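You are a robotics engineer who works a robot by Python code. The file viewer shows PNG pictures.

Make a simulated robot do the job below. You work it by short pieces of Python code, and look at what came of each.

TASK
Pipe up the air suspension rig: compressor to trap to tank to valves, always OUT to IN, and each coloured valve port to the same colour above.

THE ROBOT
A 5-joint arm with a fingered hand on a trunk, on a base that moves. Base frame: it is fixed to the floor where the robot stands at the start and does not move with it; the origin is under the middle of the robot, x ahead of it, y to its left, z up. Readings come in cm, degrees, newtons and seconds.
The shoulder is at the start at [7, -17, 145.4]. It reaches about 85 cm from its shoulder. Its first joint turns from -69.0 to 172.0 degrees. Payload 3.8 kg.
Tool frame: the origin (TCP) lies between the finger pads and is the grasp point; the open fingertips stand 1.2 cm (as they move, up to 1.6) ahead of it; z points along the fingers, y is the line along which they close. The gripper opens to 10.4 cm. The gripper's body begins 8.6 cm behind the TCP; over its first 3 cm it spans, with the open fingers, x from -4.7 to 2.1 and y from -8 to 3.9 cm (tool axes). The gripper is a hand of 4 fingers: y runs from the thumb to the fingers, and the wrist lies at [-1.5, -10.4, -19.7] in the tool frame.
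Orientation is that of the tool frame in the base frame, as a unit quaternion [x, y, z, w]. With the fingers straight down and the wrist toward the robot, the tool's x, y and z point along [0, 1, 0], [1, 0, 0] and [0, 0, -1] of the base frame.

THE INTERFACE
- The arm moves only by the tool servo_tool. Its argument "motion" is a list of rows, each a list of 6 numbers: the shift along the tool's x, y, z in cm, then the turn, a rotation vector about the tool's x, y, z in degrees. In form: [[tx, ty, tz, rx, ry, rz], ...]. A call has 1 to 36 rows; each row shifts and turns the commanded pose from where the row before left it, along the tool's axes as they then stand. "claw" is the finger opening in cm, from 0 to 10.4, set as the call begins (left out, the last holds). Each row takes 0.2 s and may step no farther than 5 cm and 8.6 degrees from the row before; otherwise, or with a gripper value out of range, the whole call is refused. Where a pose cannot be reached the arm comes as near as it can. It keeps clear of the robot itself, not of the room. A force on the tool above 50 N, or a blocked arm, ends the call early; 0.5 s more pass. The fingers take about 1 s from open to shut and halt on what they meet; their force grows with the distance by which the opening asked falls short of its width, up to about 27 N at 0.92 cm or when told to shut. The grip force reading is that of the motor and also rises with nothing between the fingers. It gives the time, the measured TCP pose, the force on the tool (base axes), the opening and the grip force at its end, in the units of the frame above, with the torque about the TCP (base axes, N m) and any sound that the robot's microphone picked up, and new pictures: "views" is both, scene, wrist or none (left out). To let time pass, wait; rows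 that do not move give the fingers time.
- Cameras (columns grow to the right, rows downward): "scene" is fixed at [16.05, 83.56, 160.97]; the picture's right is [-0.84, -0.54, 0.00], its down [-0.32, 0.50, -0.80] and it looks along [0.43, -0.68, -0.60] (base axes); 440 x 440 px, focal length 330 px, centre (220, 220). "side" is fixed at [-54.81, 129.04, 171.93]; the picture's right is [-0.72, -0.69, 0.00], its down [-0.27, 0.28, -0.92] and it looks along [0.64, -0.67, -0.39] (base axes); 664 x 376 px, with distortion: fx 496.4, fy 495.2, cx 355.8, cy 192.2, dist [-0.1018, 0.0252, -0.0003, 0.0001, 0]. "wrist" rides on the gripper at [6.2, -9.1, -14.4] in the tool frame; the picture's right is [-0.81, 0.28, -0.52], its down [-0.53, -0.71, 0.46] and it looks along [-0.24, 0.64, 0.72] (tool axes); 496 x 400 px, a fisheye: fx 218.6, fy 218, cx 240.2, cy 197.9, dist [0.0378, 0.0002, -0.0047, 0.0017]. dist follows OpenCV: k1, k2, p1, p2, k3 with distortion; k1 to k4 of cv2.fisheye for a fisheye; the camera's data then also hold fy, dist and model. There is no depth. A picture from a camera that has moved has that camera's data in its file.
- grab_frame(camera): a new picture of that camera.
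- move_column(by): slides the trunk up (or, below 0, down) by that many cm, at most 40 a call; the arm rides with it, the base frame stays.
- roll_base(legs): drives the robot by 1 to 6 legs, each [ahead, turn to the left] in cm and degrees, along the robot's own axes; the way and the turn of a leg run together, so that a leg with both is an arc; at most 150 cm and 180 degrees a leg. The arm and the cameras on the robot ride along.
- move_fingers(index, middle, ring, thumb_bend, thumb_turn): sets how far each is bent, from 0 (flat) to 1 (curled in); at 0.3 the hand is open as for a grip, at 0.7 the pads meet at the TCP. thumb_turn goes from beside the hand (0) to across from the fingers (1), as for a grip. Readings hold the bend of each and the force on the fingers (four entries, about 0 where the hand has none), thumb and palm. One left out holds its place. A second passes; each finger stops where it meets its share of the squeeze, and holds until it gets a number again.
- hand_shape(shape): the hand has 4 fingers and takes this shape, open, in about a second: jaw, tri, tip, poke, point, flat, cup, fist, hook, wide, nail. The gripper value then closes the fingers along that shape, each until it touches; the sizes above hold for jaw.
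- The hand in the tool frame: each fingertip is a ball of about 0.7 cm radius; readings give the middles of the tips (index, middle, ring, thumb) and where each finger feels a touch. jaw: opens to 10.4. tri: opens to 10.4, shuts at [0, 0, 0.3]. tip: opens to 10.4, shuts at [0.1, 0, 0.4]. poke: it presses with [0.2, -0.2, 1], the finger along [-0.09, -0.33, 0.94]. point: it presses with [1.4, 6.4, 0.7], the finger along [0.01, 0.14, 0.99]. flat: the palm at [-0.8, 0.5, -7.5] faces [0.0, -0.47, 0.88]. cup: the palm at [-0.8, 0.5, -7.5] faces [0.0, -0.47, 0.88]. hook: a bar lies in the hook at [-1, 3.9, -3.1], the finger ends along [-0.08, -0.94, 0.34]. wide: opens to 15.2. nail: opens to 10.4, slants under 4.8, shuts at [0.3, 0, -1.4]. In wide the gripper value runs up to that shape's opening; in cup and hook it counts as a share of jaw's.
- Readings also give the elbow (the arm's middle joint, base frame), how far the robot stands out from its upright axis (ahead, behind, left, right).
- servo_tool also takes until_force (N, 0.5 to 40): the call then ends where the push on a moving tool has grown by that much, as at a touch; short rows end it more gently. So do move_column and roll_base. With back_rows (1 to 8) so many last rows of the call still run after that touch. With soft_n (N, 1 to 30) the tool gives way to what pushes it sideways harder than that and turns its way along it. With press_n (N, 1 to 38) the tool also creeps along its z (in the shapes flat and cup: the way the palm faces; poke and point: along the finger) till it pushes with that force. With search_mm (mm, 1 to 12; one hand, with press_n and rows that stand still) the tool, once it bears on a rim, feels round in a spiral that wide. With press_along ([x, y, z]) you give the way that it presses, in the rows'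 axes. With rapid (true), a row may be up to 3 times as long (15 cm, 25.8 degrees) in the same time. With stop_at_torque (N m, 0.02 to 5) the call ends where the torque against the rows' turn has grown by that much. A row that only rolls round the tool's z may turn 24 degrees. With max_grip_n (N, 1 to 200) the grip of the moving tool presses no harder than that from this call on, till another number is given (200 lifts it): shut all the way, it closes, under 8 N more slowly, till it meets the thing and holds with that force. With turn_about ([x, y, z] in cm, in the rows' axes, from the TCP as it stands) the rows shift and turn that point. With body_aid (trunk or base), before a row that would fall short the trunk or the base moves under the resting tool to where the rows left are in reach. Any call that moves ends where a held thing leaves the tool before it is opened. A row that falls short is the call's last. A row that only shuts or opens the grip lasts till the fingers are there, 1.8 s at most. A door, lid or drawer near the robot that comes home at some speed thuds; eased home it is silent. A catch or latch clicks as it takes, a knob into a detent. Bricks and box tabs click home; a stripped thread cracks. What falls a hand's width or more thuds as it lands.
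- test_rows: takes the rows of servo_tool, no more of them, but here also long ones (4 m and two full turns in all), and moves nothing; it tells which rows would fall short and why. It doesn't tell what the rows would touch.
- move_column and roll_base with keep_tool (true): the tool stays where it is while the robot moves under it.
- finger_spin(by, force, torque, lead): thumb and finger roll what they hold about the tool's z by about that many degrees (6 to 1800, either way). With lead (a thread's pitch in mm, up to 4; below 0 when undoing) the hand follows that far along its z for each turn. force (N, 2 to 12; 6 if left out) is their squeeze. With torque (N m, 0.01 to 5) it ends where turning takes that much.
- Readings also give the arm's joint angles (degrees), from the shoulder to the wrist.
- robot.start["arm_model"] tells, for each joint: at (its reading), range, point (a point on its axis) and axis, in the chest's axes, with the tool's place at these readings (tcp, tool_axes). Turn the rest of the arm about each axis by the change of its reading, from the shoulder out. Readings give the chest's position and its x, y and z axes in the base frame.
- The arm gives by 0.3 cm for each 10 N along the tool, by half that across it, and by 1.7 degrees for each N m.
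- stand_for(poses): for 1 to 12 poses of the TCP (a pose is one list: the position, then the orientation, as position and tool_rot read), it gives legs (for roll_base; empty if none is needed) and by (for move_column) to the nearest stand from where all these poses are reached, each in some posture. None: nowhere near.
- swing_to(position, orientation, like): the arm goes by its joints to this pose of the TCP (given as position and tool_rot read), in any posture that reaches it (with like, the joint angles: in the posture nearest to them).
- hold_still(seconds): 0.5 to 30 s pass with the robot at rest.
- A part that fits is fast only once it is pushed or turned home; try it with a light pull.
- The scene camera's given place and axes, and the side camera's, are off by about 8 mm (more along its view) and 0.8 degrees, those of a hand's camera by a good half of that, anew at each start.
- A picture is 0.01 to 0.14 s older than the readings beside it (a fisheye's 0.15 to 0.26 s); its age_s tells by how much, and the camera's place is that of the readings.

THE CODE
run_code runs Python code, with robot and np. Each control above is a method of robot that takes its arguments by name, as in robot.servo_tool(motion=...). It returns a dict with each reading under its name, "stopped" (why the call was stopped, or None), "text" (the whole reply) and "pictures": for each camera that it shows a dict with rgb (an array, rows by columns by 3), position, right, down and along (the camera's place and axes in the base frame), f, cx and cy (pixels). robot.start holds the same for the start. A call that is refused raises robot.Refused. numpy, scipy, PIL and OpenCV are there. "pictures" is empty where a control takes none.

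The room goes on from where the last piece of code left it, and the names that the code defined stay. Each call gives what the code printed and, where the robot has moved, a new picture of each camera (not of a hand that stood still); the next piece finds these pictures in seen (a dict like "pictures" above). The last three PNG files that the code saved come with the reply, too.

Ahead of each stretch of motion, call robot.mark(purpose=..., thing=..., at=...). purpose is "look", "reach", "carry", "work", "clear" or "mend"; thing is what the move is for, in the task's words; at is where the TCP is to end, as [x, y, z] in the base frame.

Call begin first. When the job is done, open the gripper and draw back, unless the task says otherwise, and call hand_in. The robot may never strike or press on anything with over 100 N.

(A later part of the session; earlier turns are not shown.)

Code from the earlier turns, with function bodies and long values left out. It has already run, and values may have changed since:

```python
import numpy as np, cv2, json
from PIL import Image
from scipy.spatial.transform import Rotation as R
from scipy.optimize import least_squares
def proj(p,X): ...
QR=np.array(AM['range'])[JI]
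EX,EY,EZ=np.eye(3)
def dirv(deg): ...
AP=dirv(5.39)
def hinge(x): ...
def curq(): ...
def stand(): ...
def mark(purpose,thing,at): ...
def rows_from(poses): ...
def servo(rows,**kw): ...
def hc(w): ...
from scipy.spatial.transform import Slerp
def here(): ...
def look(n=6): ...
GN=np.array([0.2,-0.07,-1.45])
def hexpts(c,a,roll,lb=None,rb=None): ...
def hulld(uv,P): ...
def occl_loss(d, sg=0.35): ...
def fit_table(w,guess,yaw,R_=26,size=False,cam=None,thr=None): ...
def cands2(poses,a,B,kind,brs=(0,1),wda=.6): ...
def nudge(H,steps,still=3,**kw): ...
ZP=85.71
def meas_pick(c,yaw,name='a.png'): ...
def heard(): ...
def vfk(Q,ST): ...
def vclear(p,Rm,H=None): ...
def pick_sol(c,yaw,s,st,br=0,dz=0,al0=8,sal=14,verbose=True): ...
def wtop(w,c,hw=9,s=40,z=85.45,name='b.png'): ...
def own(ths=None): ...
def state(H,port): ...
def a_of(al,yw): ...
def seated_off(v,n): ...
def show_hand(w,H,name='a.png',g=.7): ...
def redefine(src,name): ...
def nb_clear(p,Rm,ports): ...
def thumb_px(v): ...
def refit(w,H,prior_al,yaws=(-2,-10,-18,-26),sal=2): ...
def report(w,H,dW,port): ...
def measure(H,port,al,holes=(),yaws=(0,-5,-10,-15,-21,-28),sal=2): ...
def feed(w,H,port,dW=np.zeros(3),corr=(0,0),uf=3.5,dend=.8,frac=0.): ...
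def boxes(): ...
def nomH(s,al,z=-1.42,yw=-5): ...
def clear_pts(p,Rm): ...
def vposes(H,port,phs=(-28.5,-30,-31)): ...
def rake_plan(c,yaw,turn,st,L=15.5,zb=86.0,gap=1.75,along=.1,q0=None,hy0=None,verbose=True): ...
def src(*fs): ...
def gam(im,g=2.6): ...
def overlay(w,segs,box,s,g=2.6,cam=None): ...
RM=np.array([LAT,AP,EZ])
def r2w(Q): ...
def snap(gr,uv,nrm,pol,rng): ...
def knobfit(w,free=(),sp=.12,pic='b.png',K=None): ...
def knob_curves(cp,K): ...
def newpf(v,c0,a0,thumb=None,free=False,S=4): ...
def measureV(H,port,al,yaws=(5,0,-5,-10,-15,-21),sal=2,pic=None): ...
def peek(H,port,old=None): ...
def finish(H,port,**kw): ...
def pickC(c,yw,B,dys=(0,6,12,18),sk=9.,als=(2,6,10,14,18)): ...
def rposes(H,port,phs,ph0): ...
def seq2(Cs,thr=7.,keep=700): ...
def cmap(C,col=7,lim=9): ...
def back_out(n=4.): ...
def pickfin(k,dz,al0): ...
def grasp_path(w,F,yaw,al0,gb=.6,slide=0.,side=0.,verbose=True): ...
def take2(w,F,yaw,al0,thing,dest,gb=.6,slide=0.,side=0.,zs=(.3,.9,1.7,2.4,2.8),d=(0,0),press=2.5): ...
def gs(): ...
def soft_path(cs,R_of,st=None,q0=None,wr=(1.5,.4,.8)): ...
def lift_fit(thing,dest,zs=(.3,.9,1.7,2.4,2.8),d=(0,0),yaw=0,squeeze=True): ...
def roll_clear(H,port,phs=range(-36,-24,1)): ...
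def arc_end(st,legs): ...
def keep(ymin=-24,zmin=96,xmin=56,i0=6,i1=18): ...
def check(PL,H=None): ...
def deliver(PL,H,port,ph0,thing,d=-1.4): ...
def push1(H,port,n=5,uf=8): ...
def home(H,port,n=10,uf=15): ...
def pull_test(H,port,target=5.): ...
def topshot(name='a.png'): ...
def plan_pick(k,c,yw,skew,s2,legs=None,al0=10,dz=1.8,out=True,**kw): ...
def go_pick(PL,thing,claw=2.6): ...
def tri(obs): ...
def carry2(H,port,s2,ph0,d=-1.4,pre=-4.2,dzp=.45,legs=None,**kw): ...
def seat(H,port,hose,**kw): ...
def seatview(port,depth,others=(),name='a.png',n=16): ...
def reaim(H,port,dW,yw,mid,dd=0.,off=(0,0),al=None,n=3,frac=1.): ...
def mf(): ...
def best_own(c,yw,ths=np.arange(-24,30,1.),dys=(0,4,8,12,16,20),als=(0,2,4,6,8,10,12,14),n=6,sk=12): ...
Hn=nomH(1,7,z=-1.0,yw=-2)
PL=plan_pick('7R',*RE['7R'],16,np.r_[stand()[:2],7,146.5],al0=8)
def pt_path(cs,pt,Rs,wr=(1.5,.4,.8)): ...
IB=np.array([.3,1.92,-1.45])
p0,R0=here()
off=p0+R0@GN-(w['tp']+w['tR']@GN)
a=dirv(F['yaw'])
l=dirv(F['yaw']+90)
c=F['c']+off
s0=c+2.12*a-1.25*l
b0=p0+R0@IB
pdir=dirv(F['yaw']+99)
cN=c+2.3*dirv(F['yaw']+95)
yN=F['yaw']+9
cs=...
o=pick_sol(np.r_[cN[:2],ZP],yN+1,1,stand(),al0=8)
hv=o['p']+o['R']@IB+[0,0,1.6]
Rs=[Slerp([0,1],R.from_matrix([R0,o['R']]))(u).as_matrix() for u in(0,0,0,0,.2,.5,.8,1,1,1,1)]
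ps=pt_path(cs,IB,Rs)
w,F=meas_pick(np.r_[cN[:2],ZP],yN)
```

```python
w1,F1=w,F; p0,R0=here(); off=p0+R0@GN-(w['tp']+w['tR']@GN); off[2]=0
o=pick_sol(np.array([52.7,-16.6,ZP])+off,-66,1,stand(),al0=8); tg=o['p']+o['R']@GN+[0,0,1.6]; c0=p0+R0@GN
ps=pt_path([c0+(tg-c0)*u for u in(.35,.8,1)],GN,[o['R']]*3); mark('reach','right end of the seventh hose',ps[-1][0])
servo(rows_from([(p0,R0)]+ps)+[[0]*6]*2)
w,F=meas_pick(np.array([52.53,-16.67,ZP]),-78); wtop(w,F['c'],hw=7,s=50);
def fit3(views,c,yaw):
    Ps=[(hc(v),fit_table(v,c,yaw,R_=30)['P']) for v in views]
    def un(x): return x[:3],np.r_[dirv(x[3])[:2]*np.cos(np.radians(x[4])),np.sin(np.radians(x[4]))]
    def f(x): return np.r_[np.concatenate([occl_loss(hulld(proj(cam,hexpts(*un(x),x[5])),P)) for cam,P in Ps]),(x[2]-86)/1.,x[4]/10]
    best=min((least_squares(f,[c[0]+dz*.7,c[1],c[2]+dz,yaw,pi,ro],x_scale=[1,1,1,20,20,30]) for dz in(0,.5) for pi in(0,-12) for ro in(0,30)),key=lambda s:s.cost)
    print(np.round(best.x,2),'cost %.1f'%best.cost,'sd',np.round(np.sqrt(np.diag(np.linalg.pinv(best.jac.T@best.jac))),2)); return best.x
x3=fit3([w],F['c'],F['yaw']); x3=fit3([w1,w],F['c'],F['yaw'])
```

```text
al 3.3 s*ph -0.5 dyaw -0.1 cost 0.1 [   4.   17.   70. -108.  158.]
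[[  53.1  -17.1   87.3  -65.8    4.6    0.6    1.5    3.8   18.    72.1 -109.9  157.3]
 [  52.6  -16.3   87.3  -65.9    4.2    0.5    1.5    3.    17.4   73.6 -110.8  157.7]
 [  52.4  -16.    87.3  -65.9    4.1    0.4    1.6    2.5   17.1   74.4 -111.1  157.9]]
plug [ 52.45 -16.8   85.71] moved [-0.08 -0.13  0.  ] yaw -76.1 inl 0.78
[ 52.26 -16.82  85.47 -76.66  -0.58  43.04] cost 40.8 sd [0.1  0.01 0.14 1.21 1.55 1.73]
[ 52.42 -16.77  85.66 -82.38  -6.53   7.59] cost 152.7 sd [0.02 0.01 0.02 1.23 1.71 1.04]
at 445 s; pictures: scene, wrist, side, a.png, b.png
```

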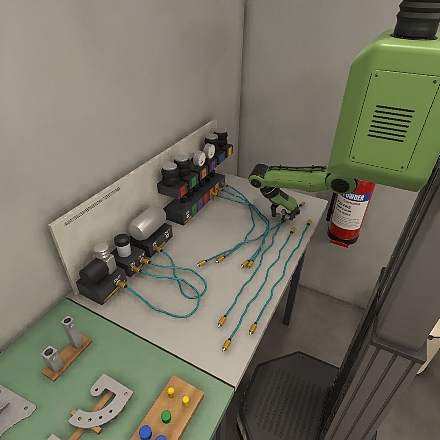

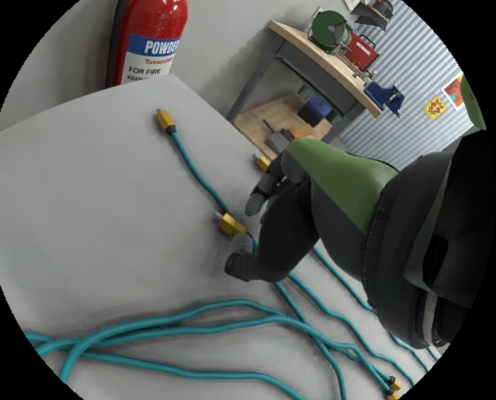

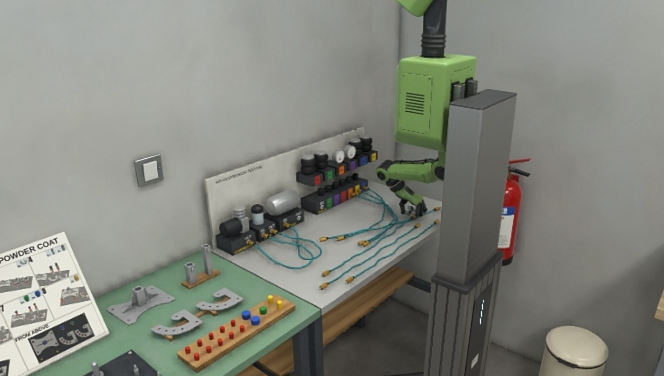

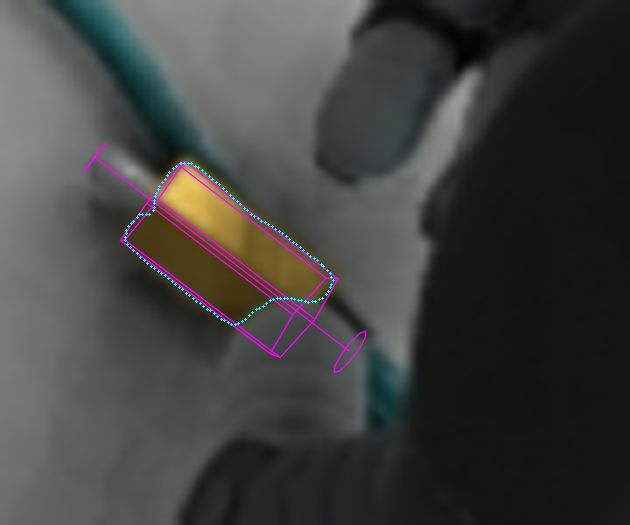

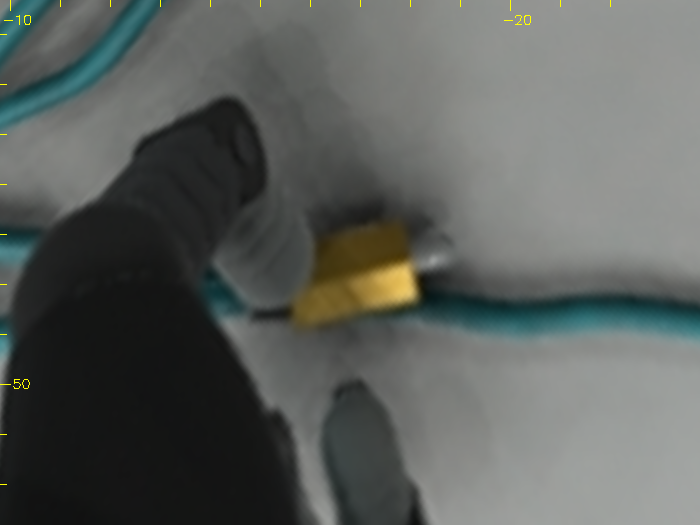

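```python
def take3(w,F,yaw,al0,thing,gb=.55,dz=.45,side=0.):
    F2=dict(F,c=F['c']+side*dirv(F['yaw']+90)); o,poses=grasp_path(w,F2,yaw,al0,gb,0,0,False); p0,R0=poses[0]; c0=p0+R0@GN; tg=o['p']+o['R']@GN+[0,0,dz]
    cs=[c0+(tg-c0)*np.array([u,u,v]) for u,v in((.5,.25),(.95,.6),(1,.9),(1,1))]
    ps=pt_path(cs,GN,[Slerp([0,1],R.from_matrix([R0,o['R']]))(u).as_matrix() for u in(.5,.9,1,1)]); mark('reach',thing,ps[-1][0])
    servo(rows_from([(p0,R0)]+ps)); servo([[0]*6]*2,claw=0,max_grip_n=10); gs(); print('GN',(lambda p,Rm:p+Rm@GN)(*here()))
    w=look(8); Image.fromarray(cv2.resize(gam(w['rgb'][170:280,190:300],1.4),None,fx=8,fy=8,interpolation=cv2.INTER_CUBIC)).save('a.png'); return w
w=take3(w,F,-68,8,'right end of the seventh hose',gb=.55,dz=.5)
```

```text
al 4.8 s*ph -0.5 dyaw -0.0 cost 0.0 [   4.   17.   69. -108.  160.]
[[  52.3  -16.1   87.   -66.9    4.7    0.4    1.3    2.6   17.    73.7 -110.5  159.1]
 [  52.3  -16.2   86.7  -67.7    5.1    0.5    0.9    3.    16.9   72.3 -109.7  159.9]
 [  52.3  -16.2   86.3  -68.     5.     0.5    0.6    3.3   16.8   71.3 -109.1  160.1]
 [  52.3  -16.2   86.2  -68.     5.     0.5    0.5    3.4   16.8   70.9 -108.8  160.1]]
t 448.7 w 0.81 gf 5.1 touch [0.44, 0.56, -1.06] [0.19, -0.92, -1.3] F [-0.4 -0.2  1.8] tips [0.35, 1.11, -1.2] [0.34, -1.43, -1.47]
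GN [ 52.38 -16.16  86.29]
at 449 s; pictures: scene, wrist, side, a.png
```

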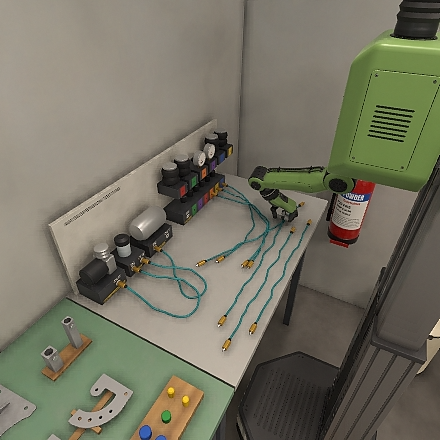

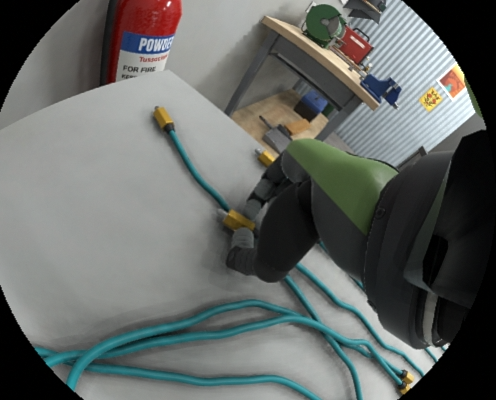

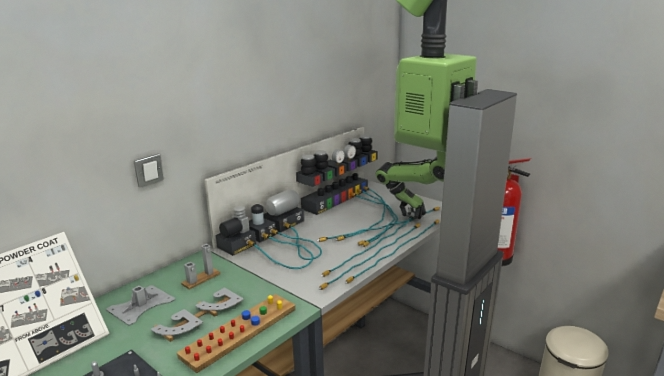

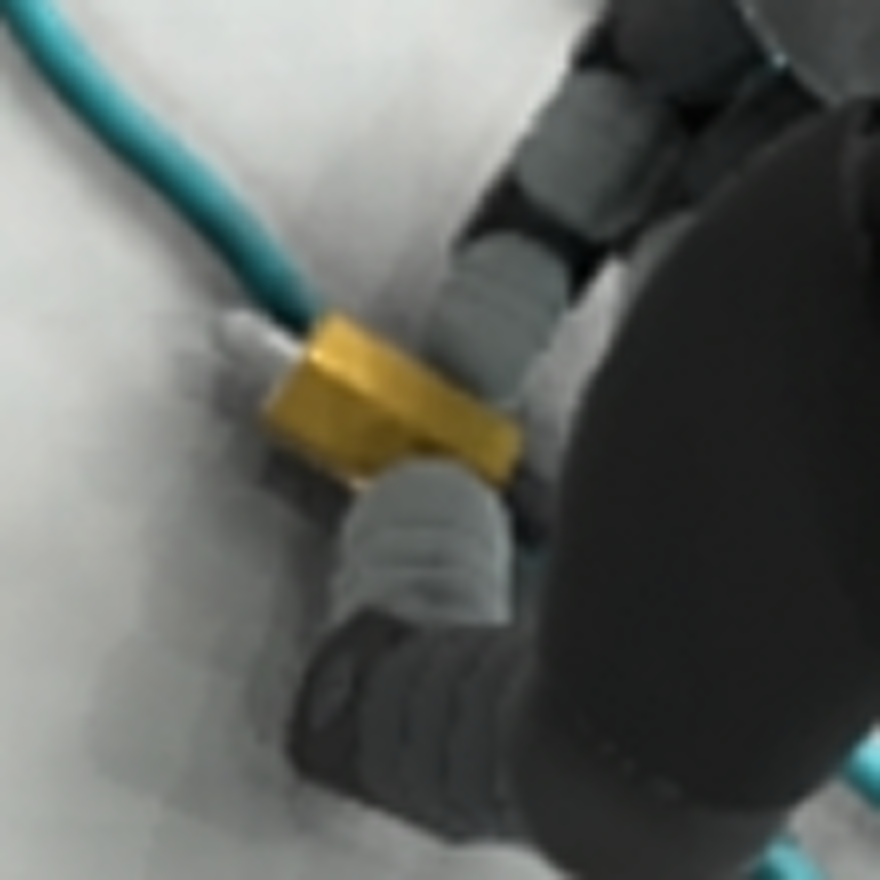

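```python
w,H,al=lift_fit('right end of the seventh hose','the red valve port',yaw=3,d=(.8,-1.2),squeeze=False)
roll_clear(H,'Vred',range(-34,-26))
C=cands2(vposes(H,'Vred',phs=(-30,)),AP,own(np.arange(46,70,2.)),'ins',brs=(0,),wda=100.); print(np.round(C[:,[2,3,7,8,9,10,11,12,13]],1))
```

```text
t 450.3 w 0.47 gf 11.8 touch [0.74, 0.44, -0.83] [0.63, -0.89, -0.91] F [ 0.1  0.1 -0.2] tips [0.7, 0.88, -1.22] [0.34, -1.43, -1.47]
photo al 5.2 yaw 0.9 roll 7 x [ 0.38  0.04 -0.03] sd [2.5 2.6] tip [ 2.96 -0.17 -0.67] noise 62 [(7, 336), (6, 336), (6, 336)]
al0 5.1 mid [ 0.49 -0.24 -0.87]
Vred [(-34, 0.7, 0.5), (-33, 0.7, 0.6), (-32, 0.7, 0.6), (-31, 0.7, 0.7), (-30, 0.7, 0.7), (-29, 0.7, 0.8), (-28, 0.4, 0.8), (-27, 0.2, 0.9)]
[[  56.   136.1    1.1  -16.8   48.7   70.4 -101.8  133.1   -1.1]
 [  58.   138.     0.5  -16.8   47.3   65.3  -98.2  134.7   -1. ]
 [  60.   139.7    0.2  -16.5   46.    60.1  -94.5  136.    -1. ]
 [  62.   141.3    0.1  -16.    44.8   54.6  -90.8  137.2   -1.1]
 [  64.   142.7    0.1  -15.2   43.6   48.9  -87.   138.2   -1.1]
 [  66.   144.     0.7  -14.    42.6   42.7  -83.   139.    -1.3]]
at 450 s; pictures: scene, wrist, side, a.png
```

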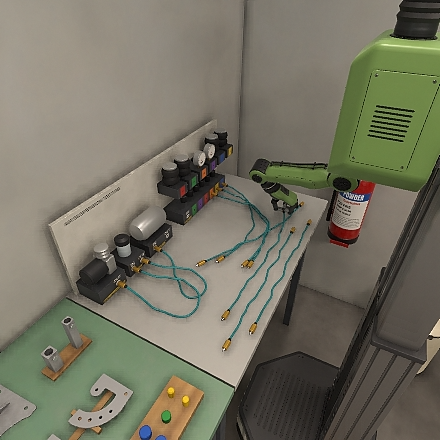

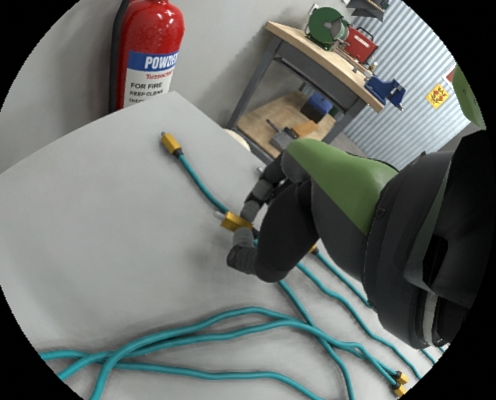

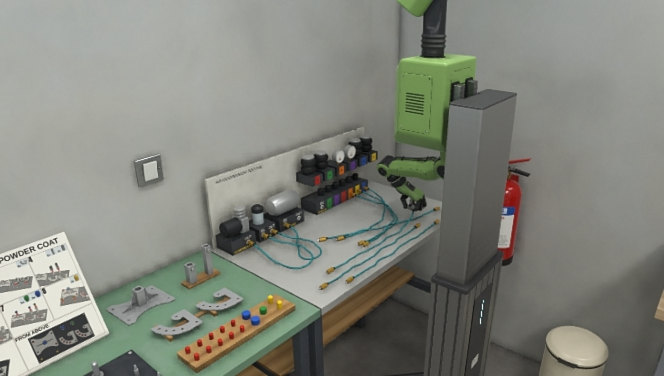

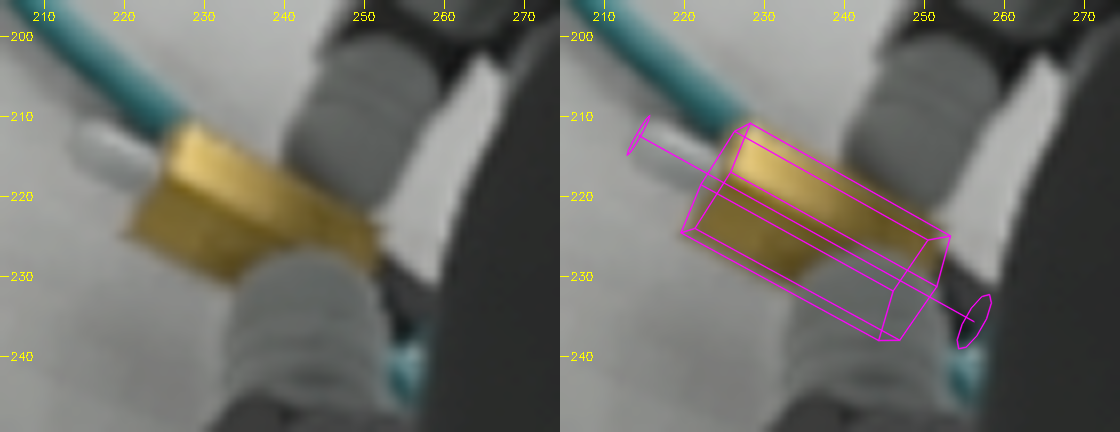

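```python
s2=C[np.argmin(np.abs(C[:,2]-58)),:4]
PL=carry2(H,'Vred',s2,-30,extra=keep(ymin=-29,xmin=46,zmin=96))
```

```text
roll -32.9
cost 71 legs [[0, 51.3438137730831]] qt [ -24.   45.  114. -107.  162.]
[[  53.7  -19.6   90.1   21.     3.9  -65.7    6.8   -1.8   21.6   83.8 -109.   160.8]
 [  53.6  -23.3   93.2   23.4    7.2  -60.6   13.5   -8.3   27.4   93.7 -106.2  161. ]
 [  52.8  -26.2   97.    20.7   11.1  -54.6   19.   -14.5   33.7  102.6 -106.   161. ]
 [  51.9  -28.6  101.    18.2   15.2  -47.2   23.5  -20.9   40.9  110.7 -106.8  161.3]
 [  51.4  -29.5  103.1   17.2   17.3  -42.8   25.3  -24.1   44.8  114.5 -107.5  161.6]
 [  60.5  -21.6  103.1   21.6   17.3  -30.5   25.3  -24.1   44.8  114.5 -107.5  161.6]
 [  66.6  -13.6  103.1   15.    17.3  -20.3   25.3  -24.1   44.8  114.5 -107.5  161.6]
 [  71.9   -2.9  103.1    8.7   17.3   -7.9   25.3  -24.1   44.8  114.5 -107.5  161.6]
 [  74.5    6.8  103.1    5.3   17.3    2.3   25.3  -24.1   44.8  114.5 -107.5  161.6]
 [  75.2   12.8   94.6    5.1    8.8    8.5   25.3  -24.1   44.8  114.5 -107.5  161.6]
 [  77.1    4.9   94.2    4.     7.7   12.7   21.8  -29.4   49.9  107.1 -108.4  159.5]
 [  77.    -2.5   92.5    4.1    5.4   12.9   14.4  -32.6   50.5   97.6 -107.7  154.8]
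 [  76.5   -7.7   90.4    3.1    3.     9.7    6.5  -31.3   48.6   86.8 -106.3  147.8]]
column moves (by, rig, table) [(np.float64(0.0), np.float64(19.6), np.float64(2.9)), (np.float64(-8.5), np.float64(4.9), np.float64(8.8))]
roll -31.8
roll -31.0
B fine: rig [3.4 3.1 2.8 2.6 2.4 2.2 2.1 2.1 1.8 1.6 1.4 1.3 1.3 1.1] tab [3.4 3.  2.6 2.3 1.9 1.6 1.3 1.  0.9 0.9 0.8 0.7 0.7 0.7]
at 450 s; pictures: none, as the robot has not moved
```

```python
deliver(PL,H,'Vred',-30,'seventh hose to the red valve port')
w,H,dW=measureV(H,'Vred',H['al'],yaws=(12,7,2,-3,-8,-14),sal=3); sc=topshot('b.png')
```

```text
roll -31.0
rows 9 clear [19.63  3.3 ] every row is in reach
roll -30.6
rows 14 clear [1.12 0.7 ] every row is in reach
t 459.8 stop None p [79.82 -9.74 86.73] F [0.2, -0.2, 0.4] T [-0.05, 0.01, -0.04] w 0.33 gf 12.2 q [ -19.1   46.6   69.2 -101.   136.4] st [ 19.16  16.03  57.9  138.  ] fkerr [ 0.15  0.08 -0.11] [ 0.02  0.03 -0.01]
   > mean force: [0.44, -0.02, -0.35]
   > touch: [[0.55, 0.61, -1.1], -, -, [0.15, -0.76, -0.85]]
   > joints allow a turn about the tool's z of: [0.0, 0.0]
ff [11.6, 0.1, 0.1, 0.0, 12.3, 0.0] tips [[0.42, 0.89, -1.17], [-0.75, -0.22, -5.86], [-2.48, -0.43, -6.57], [0.41, -1.25, -1.5]] bend [0.74, 1.0, 1.0, 0.5, 1.0]
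t 459.8 w 0.33 gf 12.2 touch [0.55, 0.61, -1.1] [0.15, -0.76, -0.85] F [-0.1  0.4 -0.4] tips [0.42, 0.89, -1.17] [0.41, -1.25, -1.5]
knob fit [ 0.4   0.09 -0.01] sd [0.03 0.01 0.02] rms 0.67 n 80
photo al 6.3 yaw 0.0 roll 14 x [ 0.56  0.01 -0.02] sd [1.7 1.4] tip [ 3.01 -0.16 -0.63] noise 17 [(6, 25)]
tip rel [ 0.44 -1.19 -0.13] axis left/up [-0.1 -1.5] F [-0.1  0.4 -0.4]
[(64.62, 21.38, 4.4), (60.4, 16.45, 4.2), (51.75, 13.48, 8.1), (50.47, -29.33, 2.9), (46.57, -11.25, 3.2), (45.16, 18.56, 3.9), (43.23, -19.07, 3.0), (41.92, 41.88, 3.7), (38.61, 33.94, 3.7), (34.76, -21.1, 8.3)]
at 460 s; pictures: scene, wrist, side, a.png, b.png
```

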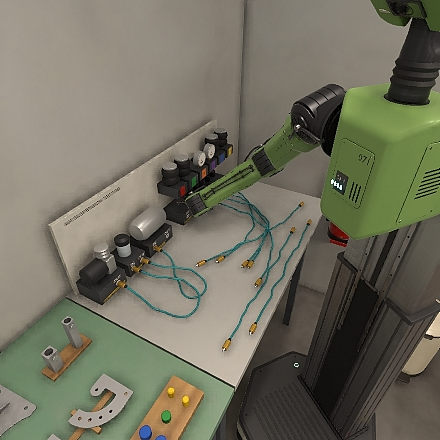

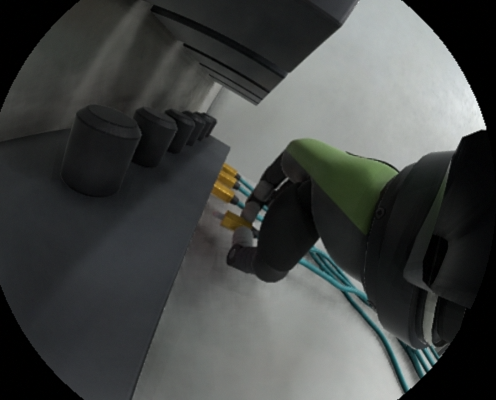

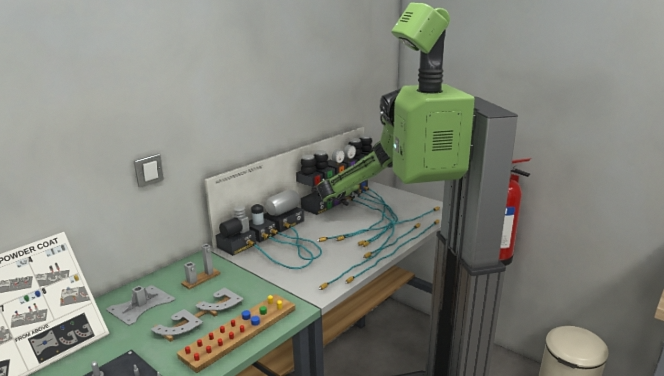

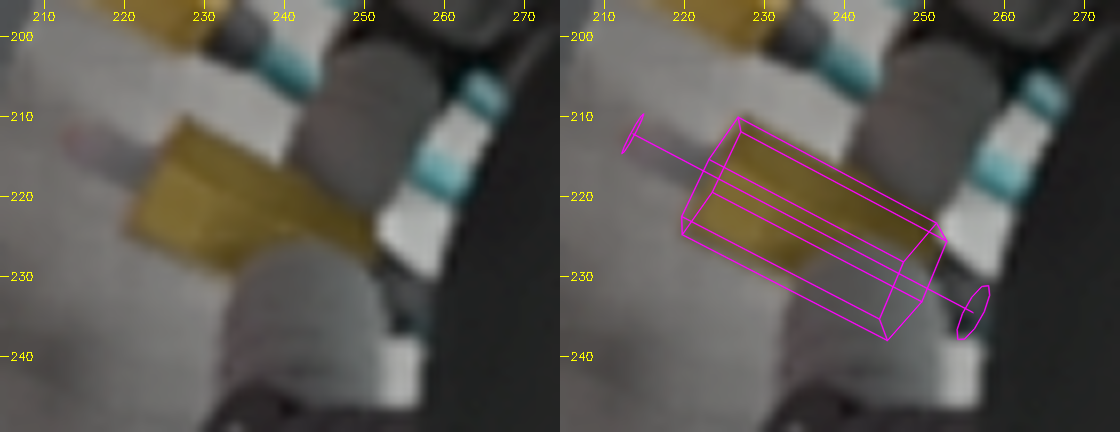

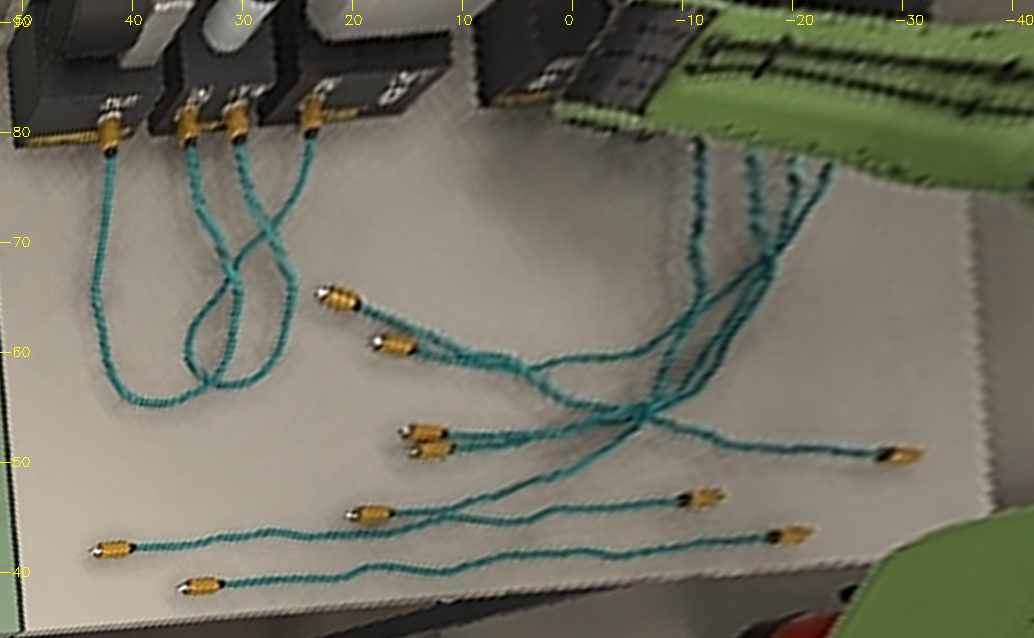

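```python
x=knobfit(w,sp=.25,pic='b.png')
for n in('Vorange','Vyellow'):
    e,x_,sd,cst=seated_off(w,n); print(n,'e',np.round(RM@e,2),'x',np.round(x_,2),'cost %.0f'%cst,'knob shift along e',round(-(dW@e),2))
w_,dW_=seatview('Vred',-1.19,['Vorange','Vyellow'])
```

```text
knob fit [ 0.4   0.09 -0.01] sd [0.03 0.01 0.02] rms 0.67 n 80
Vorange e [ 0.34 -0.   -0.94] x [-0.08 -2.53 -1.39] cost 59 knob shift along e -0.14
Vyellow e [ 0.28  0.   -0.96] x [-0.1  -0.59 -0.03] cost 49 knob shift along e -0.12
knob fit [ 0.4   0.09 -0.01] sd [0.03 0.01 0.02] rms 0.68 n 80
pinch mid rel. port [ 0.39 -3.87  0.02] [0.42, 0.89, -1.17] [0.41, -1.25, -1.5]
at 460 s; pictures: b.png, a.png
```

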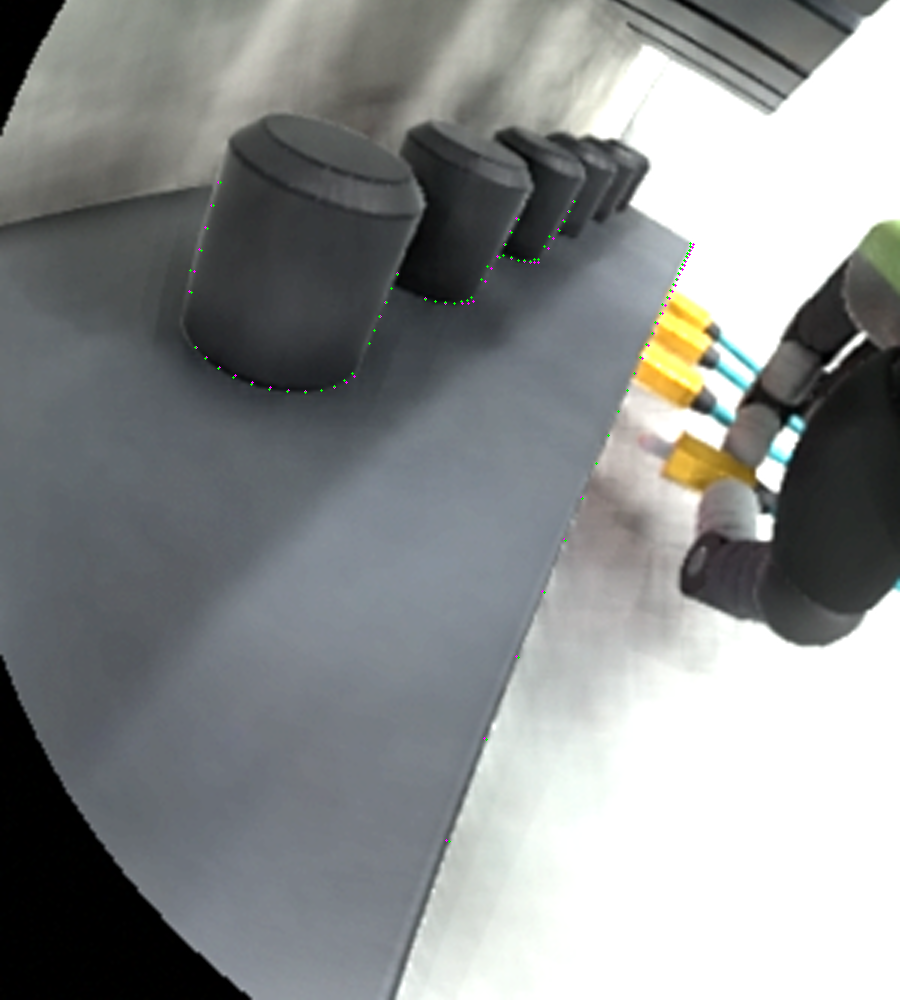

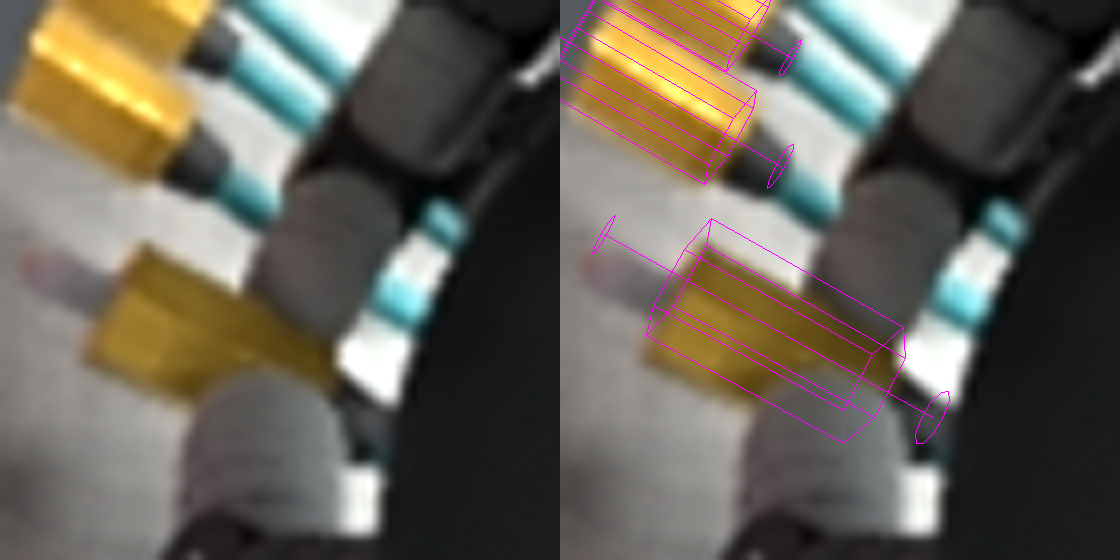

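```python
def biased(H,dy): return dict(H,a=a_of(H['al'],H['yaw']+dy))
feed(w,biased(H,-3),'Vred',dW,uf=4,frac=1,dend=.85,corr=(.04,.03)); w,dW=peek(H,'Vred')
```

```text
clear [0.63 0.61]
t 462.6 None | tip [0.24 0.14 0.1 ] F lat/in/up [ 2.1 -1.  -0.2] gf 26.7 w 0.3 [] [0.06, 0.52, -0.8] [0.3, -0.8, -0.81]
['a touch in row 9; it went on from row 12'] 11
knob fit [ 0.27  0.12 -0.04] sd [0.03 0.01 0.02] rms 0.80 n 78
tip rel [0.09 0.24 0.06] axis left/up [-2.1  1.7] F [ 2.1 -1.  -0.2]
at 463 s; pictures: scene, wrist, side, a.png
```

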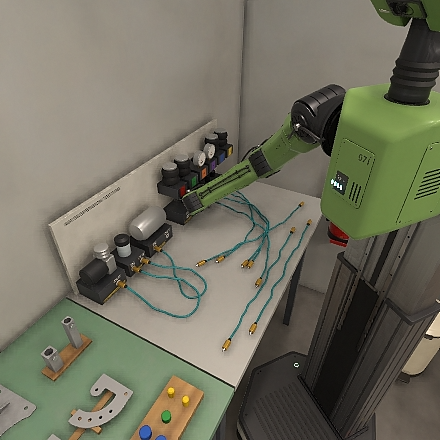

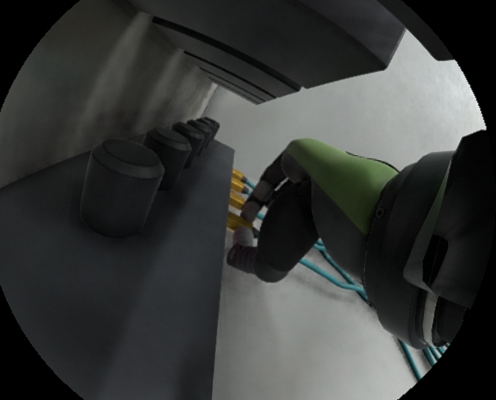

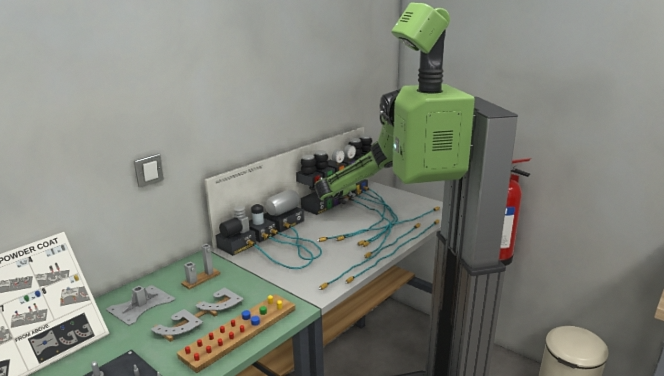

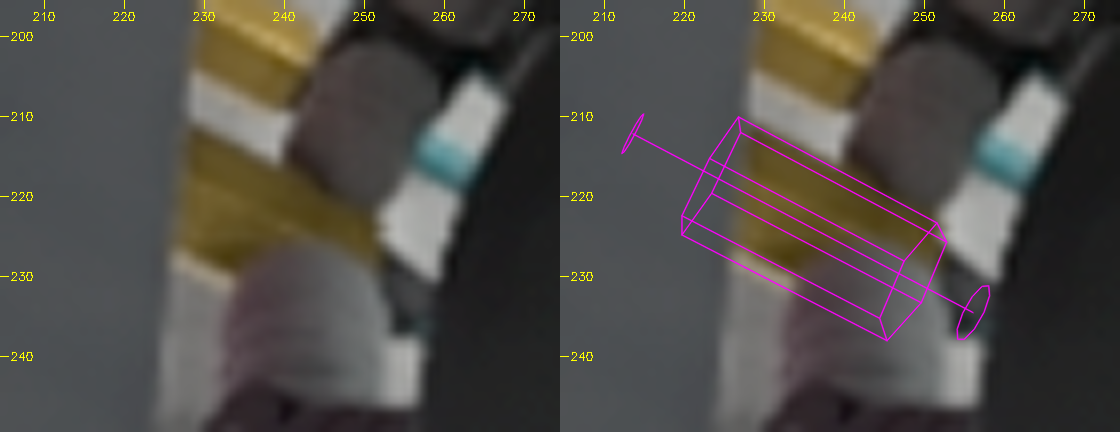

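```python
def home(H,port,n=10,uf=15):
    f=mf(); nudge(H,[(.03*f[0]*min(1,i/2),.125*i,.03*f[2]*min(1,i/2)) for i in range(1,n+1)],still=2,until_force=uf); state(H,port); return bool(heard())
if seat(H,'Vred','7',claw=2.2,back=1.5,up=.25): sc=topshot()
else: w,dW=seatview('Vred',.5,['Vorange'])
```

```text
t 464.6 stopped in row 7: the force on the tool changed by as much as was asked; the commanded pose now lies on the row's line, as far along as the tool got | tip [ 0.18  0.57 -0.04] F lat/in/up [ 1.  -4.  -0.2] gf 27.4 w 0.28 [] [0.11, 0.44, -0.82] [0.04, -0.66, -0.87]
t 467.4 None | tip [ 0.04  1.23 -0.14] F lat/in/up [  1.5 -15.6   2.8] gf 26.6 w 0.28 ['heard: snap'] [0.24, 0.53, -0.95] [0.06, -0.67, -0.91]
t 468.8 None | tip [ 0.29  0.77 -0.  ] F lat/in/up [0.8 4.5 1. ] gf 26.8 w 0.32 [] [0.21, 0.51, -0.84] [0.18, -0.77, -0.82]
t 471.7 stop None p [79.94 -9.74 86.83] F [-0.2, 0.2, -0.2] T [0.01, 0.0, 0.01] w 2.29 gf 0.1 q [ -18.7   46.6   68.6 -101.3  139.9] st [ 19.15  16.03  57.89 137.88] fkerr [ 0.05  0.23 -0.08] [ 0.08  0.15 -0.06]
   > joints allow a turn about the tool's z of: [0.0, 0.0]
[(64.62, 21.38, 4.4), (60.4, 16.46, 4.2), (51.9, 13.5, 8.4), (50.47, -29.33, 2.9), (46.55, -11.26, 3.2), (45.11, 18.54, 3.8), (43.23, -19.07, 3.0), (41.92, 41.89, 3.7), (38.61, 33.94, 3.7), (34.77, -21.12, 8.4)]
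at 472 s; pictures: scene, wrist, side, a.png
```

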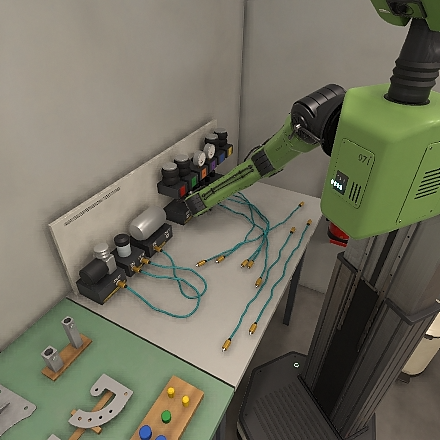

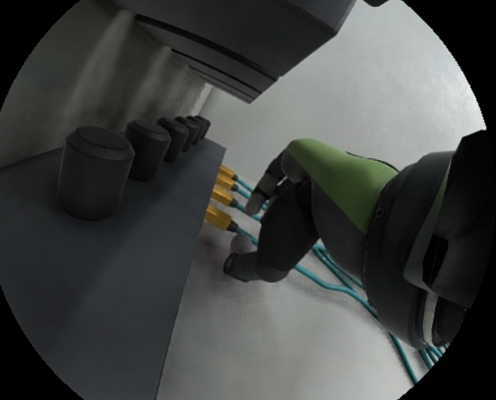

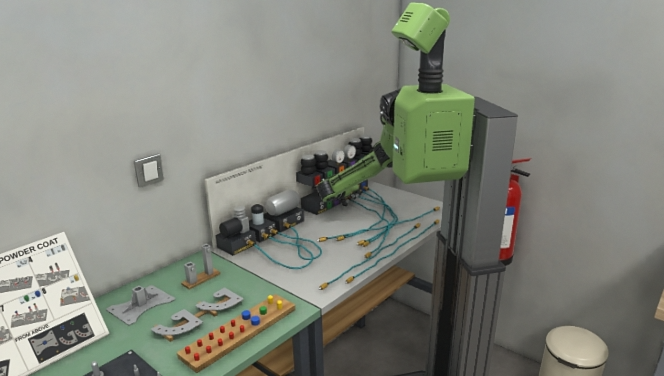

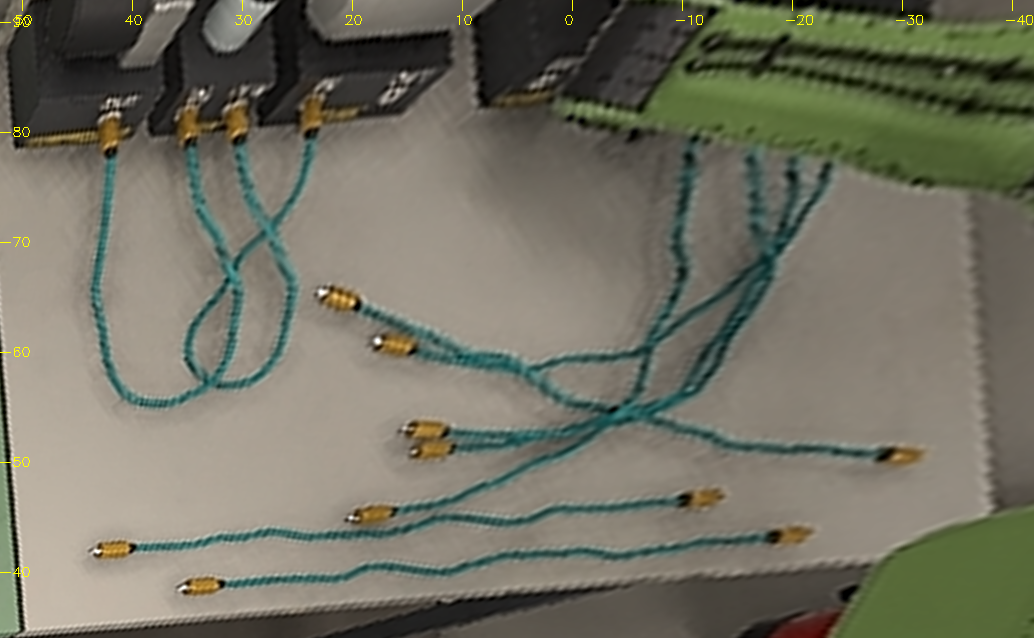

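```python
c5=np.array([64.65,21.4,ZP]); y5=69
Cp=pickC(c5,y5,own(np.arange(50,112,2.)),dys=(-8,-4,0,4),als=(4,8,12,16),sk=12); print(np.round(Cp[np.argsort(Cp[:,7])[:8]],1))
Cv=cands2(vposes(Hn,'Vpurple',phs=(-30,-32)),AP,own(np.arange(50,80,2.)),'ins',brs=(0,),wda=1.6); SQ=seq2([Cp,Cv])
roll_clear(Hn,'Vpurple',range(-36,-26))
```

```text
[[ 19.1  16.   82.  137.7   4.   -0.5   0.    1.3 -51.1  43.2 116.9 -86.1 141.8  -8. ]
 [ 19.1  16.   84.  138.5   4.   -0.5   0.    1.4 -52.3  42.7 115.1 -84.3 143.9  -8. ]
 [ 19.1  16.   80.  136.8   4.   -0.5   0.    1.4 -49.7  43.6 118.6 -88.  139.6  -8. ]
 [ 19.1  16.   86.  139.2   4.   -0.5   0.    1.5 -53.5  42.1 113.4 -82.5 145.8  -8. ]
 [ 19.1  16.   78.  135.9   4.   -0.5   0.    1.5 -48.2  44.  120.5 -90.  137.4  -8. ]
 [ 19.1  16.   88.  139.9   4.   -0.5   0.    1.6 -54.6  41.4 111.7 -80.8 147.7  -8. ]
 [ 19.1  16.   76.  134.9   4.   -0.5   0.    1.8 -46.6  44.1 122.3 -92.1 134.9  -8. ]
 [ 19.1  16.   90.  140.6   4.   -0.5   0.    1.8 -55.6  40.7 110.  -79.  149.5  -8. ]]
total 7.1
[[ 19.1  16.   82.  137.7   4.   -0.5   0.    1.3 -51.1  43.2 116.9 -86.1 141.8  -8. ]
 [ 19.1  16.   66.  142.1   7.  -30.    0.    0.5 -13.9  42.6  53.2 -93.9 142.3  -1. ]]
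Vpurple [(-36, 0.7, 0.3), (-35, 0.7, 0.4), (-34, 0.7, 0.4), (-33, 0.7, 0.5), (-32, 0.7, 0.5), (-31, 0.7, 0.6), (-30, 0.7, 0.6), (-29, 0.6, 0.7), (-28, 0.3, 0.7), (-27, 0.0, 0.8)]
at 472 s; pictures: none, as the robot has not moved
```

```python
Cp=pickC(c5,y5,own(np.arange(70,106,1.)),dys=(-8,-6,-4,-2,0,4),als=(4,6,8,10,12),sk=14); k=np.abs(Cp[:,3]-141.5)<1.6; print(np.round(Cp[k][np.argsort(Cp[k,7])[:8]],1))
k=Cp[:,4]>=8; print(np.round(Cp[k][np.argsort(Cp[k,7])[:6]],1))
```

```text
[[ 19.1  16.   88.  139.9   4.   -0.5   0.    1.5 -54.6  41.4 111.7 -80.8 147.7  -8. ]
 [ 19.1  16.   89.  140.3   4.   -0.5   0.    1.6 -55.1  41.1 110.8 -79.9 148.6  -8. ]
 [ 19.1  16.   90.  140.6   4.   -0.5   0.    1.7 -55.6  40.7 110.  -79.  149.5  -8. ]
 [ 19.1  16.   91.  140.9   4.   -0.5   0.    1.8 -56.1  40.3 109.1 -78.2 150.3  -8. ]
 [ 19.1  16.   95.  142.1   4.   -0.5   0.    2.3 -57.8  38.6 105.8 -75.  153.6  -8. ]]
[[ 19.1  16.   80.  134.    8.   -0.5   0.    3.2 -55.3  49.4 124.6 -88.2 148.7  -8. ]
 [ 19.1  16.   81.  134.3   8.   -0.5   0.    3.2 -56.2  49.4 123.9 -87.4 150.   -8. ]]
at 472 s; pictures: none, as the robot has not moved
```

```python
PL=plan_pick('5L',c5,y5,-8,np.r_[stand()[:2],83,138.1],al0=5)
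```

```text
al 4.2 s*ph -0.5 dyaw -0.0 cost 0.0 [-52.  43. 116. -85. 143.]
cost 33 legs [[0, 25.10513759011468]] qt [ -43.   52.  105. -107.  140.]
[[  79.3   -9.2   88.5    1.1    1.1  -74.1  -58.7  -22.3   47.5   73.1 -101.2  135.7]
 [  77.7   -9.2   89.9    2.4    2.4  -75.3  -57.5  -29.4   49.5   82.1 -103.3  132.8]
 [  75.8   -8.3   91.4    4.9    3.9  -72.2  -57.   -35.4   51.1   91.4 -106.5  134.6]
 [  73.5   -6.5   92.1    7.9    4.7  -66.2  -59.7  -40.6   51.9  100.7 -107.6  138. ]
 [  72.2   -5.4   92.1    9.     4.9  -62.5  -62.1  -43.    52.   105.2 -107.4  139.9]
 [  74.2    0.6   92.1    6.3    4.9  -56.3  -62.1  -43.    52.   105.2 -107.4  139.9]
 [  75.2    4.6   92.1    4.8    4.9  -52.1  -62.1  -43.    52.   105.2 -107.4  139.9]
 [  76.1   10.8   92.1    3.2    4.9  -45.8  -62.1  -43.    52.   105.2 -107.4  139.9]
 [  76.3   17.1   92.1    3.2    4.9  -39.5  -62.1  -43.    52.   105.2 -107.4  139.9]
 [  76.3   19.2   92.1    3.     4.9  -37.4  -62.1  -43.    52.   105.2 -107.4  139.9]
 [  73.1   20.    91.9    5.8    4.9  -29.5  -67.4  -46.7   51.6  112.3 -105.7  143.3]
 [  69.8   20.7   91.6    8.7    5.   -18.6  -73.3  -50.1   50.9  118.5 -102.9  146.4]
 [  66.6   21.2   90.5   11.2    4.3    0.2  -79.6  -53.1   49.4  122.2  -97.2  148.2]]
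column moves (by, rig, table) [(np.float64(0.0), np.float64(9.0), np.float64(4.9)), (np.float64(0.0), np.float64(3.0), np.float64(4.9))]
at 472 s; pictures: none, as the robot has not moved
```

```python
w,F=go_pick(PL,'left end of the fifth hose',claw=2.4)
```

```text
rows 7 clear [0.84 0.73] every row is in reach
al 4.0 s*ph -0.5 dyaw -0.0 cost 0.0 [-52.  43. 116. -85. 143.]
rows 9 clear [3.01 1.73] every row is in reach
t 477.8 stop None p [64.35 20.79 86.32] F [0.6, 0.4, 0.4] T [0.03, -0.02, 0.0] w 2.33 gf 0.2 q [-54.8  46.2 120.3 -86.7 146.8] st [ 19.18  16.29  82.65 137.88] fkerr [-0.03 -0.11  0.24] [0.02 0.15 0.03]
   > mean force: [-0.04, -0.07, -0.14]
   > joints allow a turn about the tool's z of: [0.0, 0.0]
ff [0.0, 0.0, 0.0, 0.0, 0.1, 0.0] tips [[0.22, 1.92, -1.28], [-0.88, -0.38, -4.73], [-2.48, -0.73, -5.46], [0.33, -1.92, -1.52]] bend [0.71, 0.93, 0.95, 0.5, 1.0]
plug [64.8  21.44 85.71] moved [0.15 0.04 0.  ] yaw 70.6 inl 0.61
at 478 s; pictures: scene, wrist, side, a.png, b.png
```

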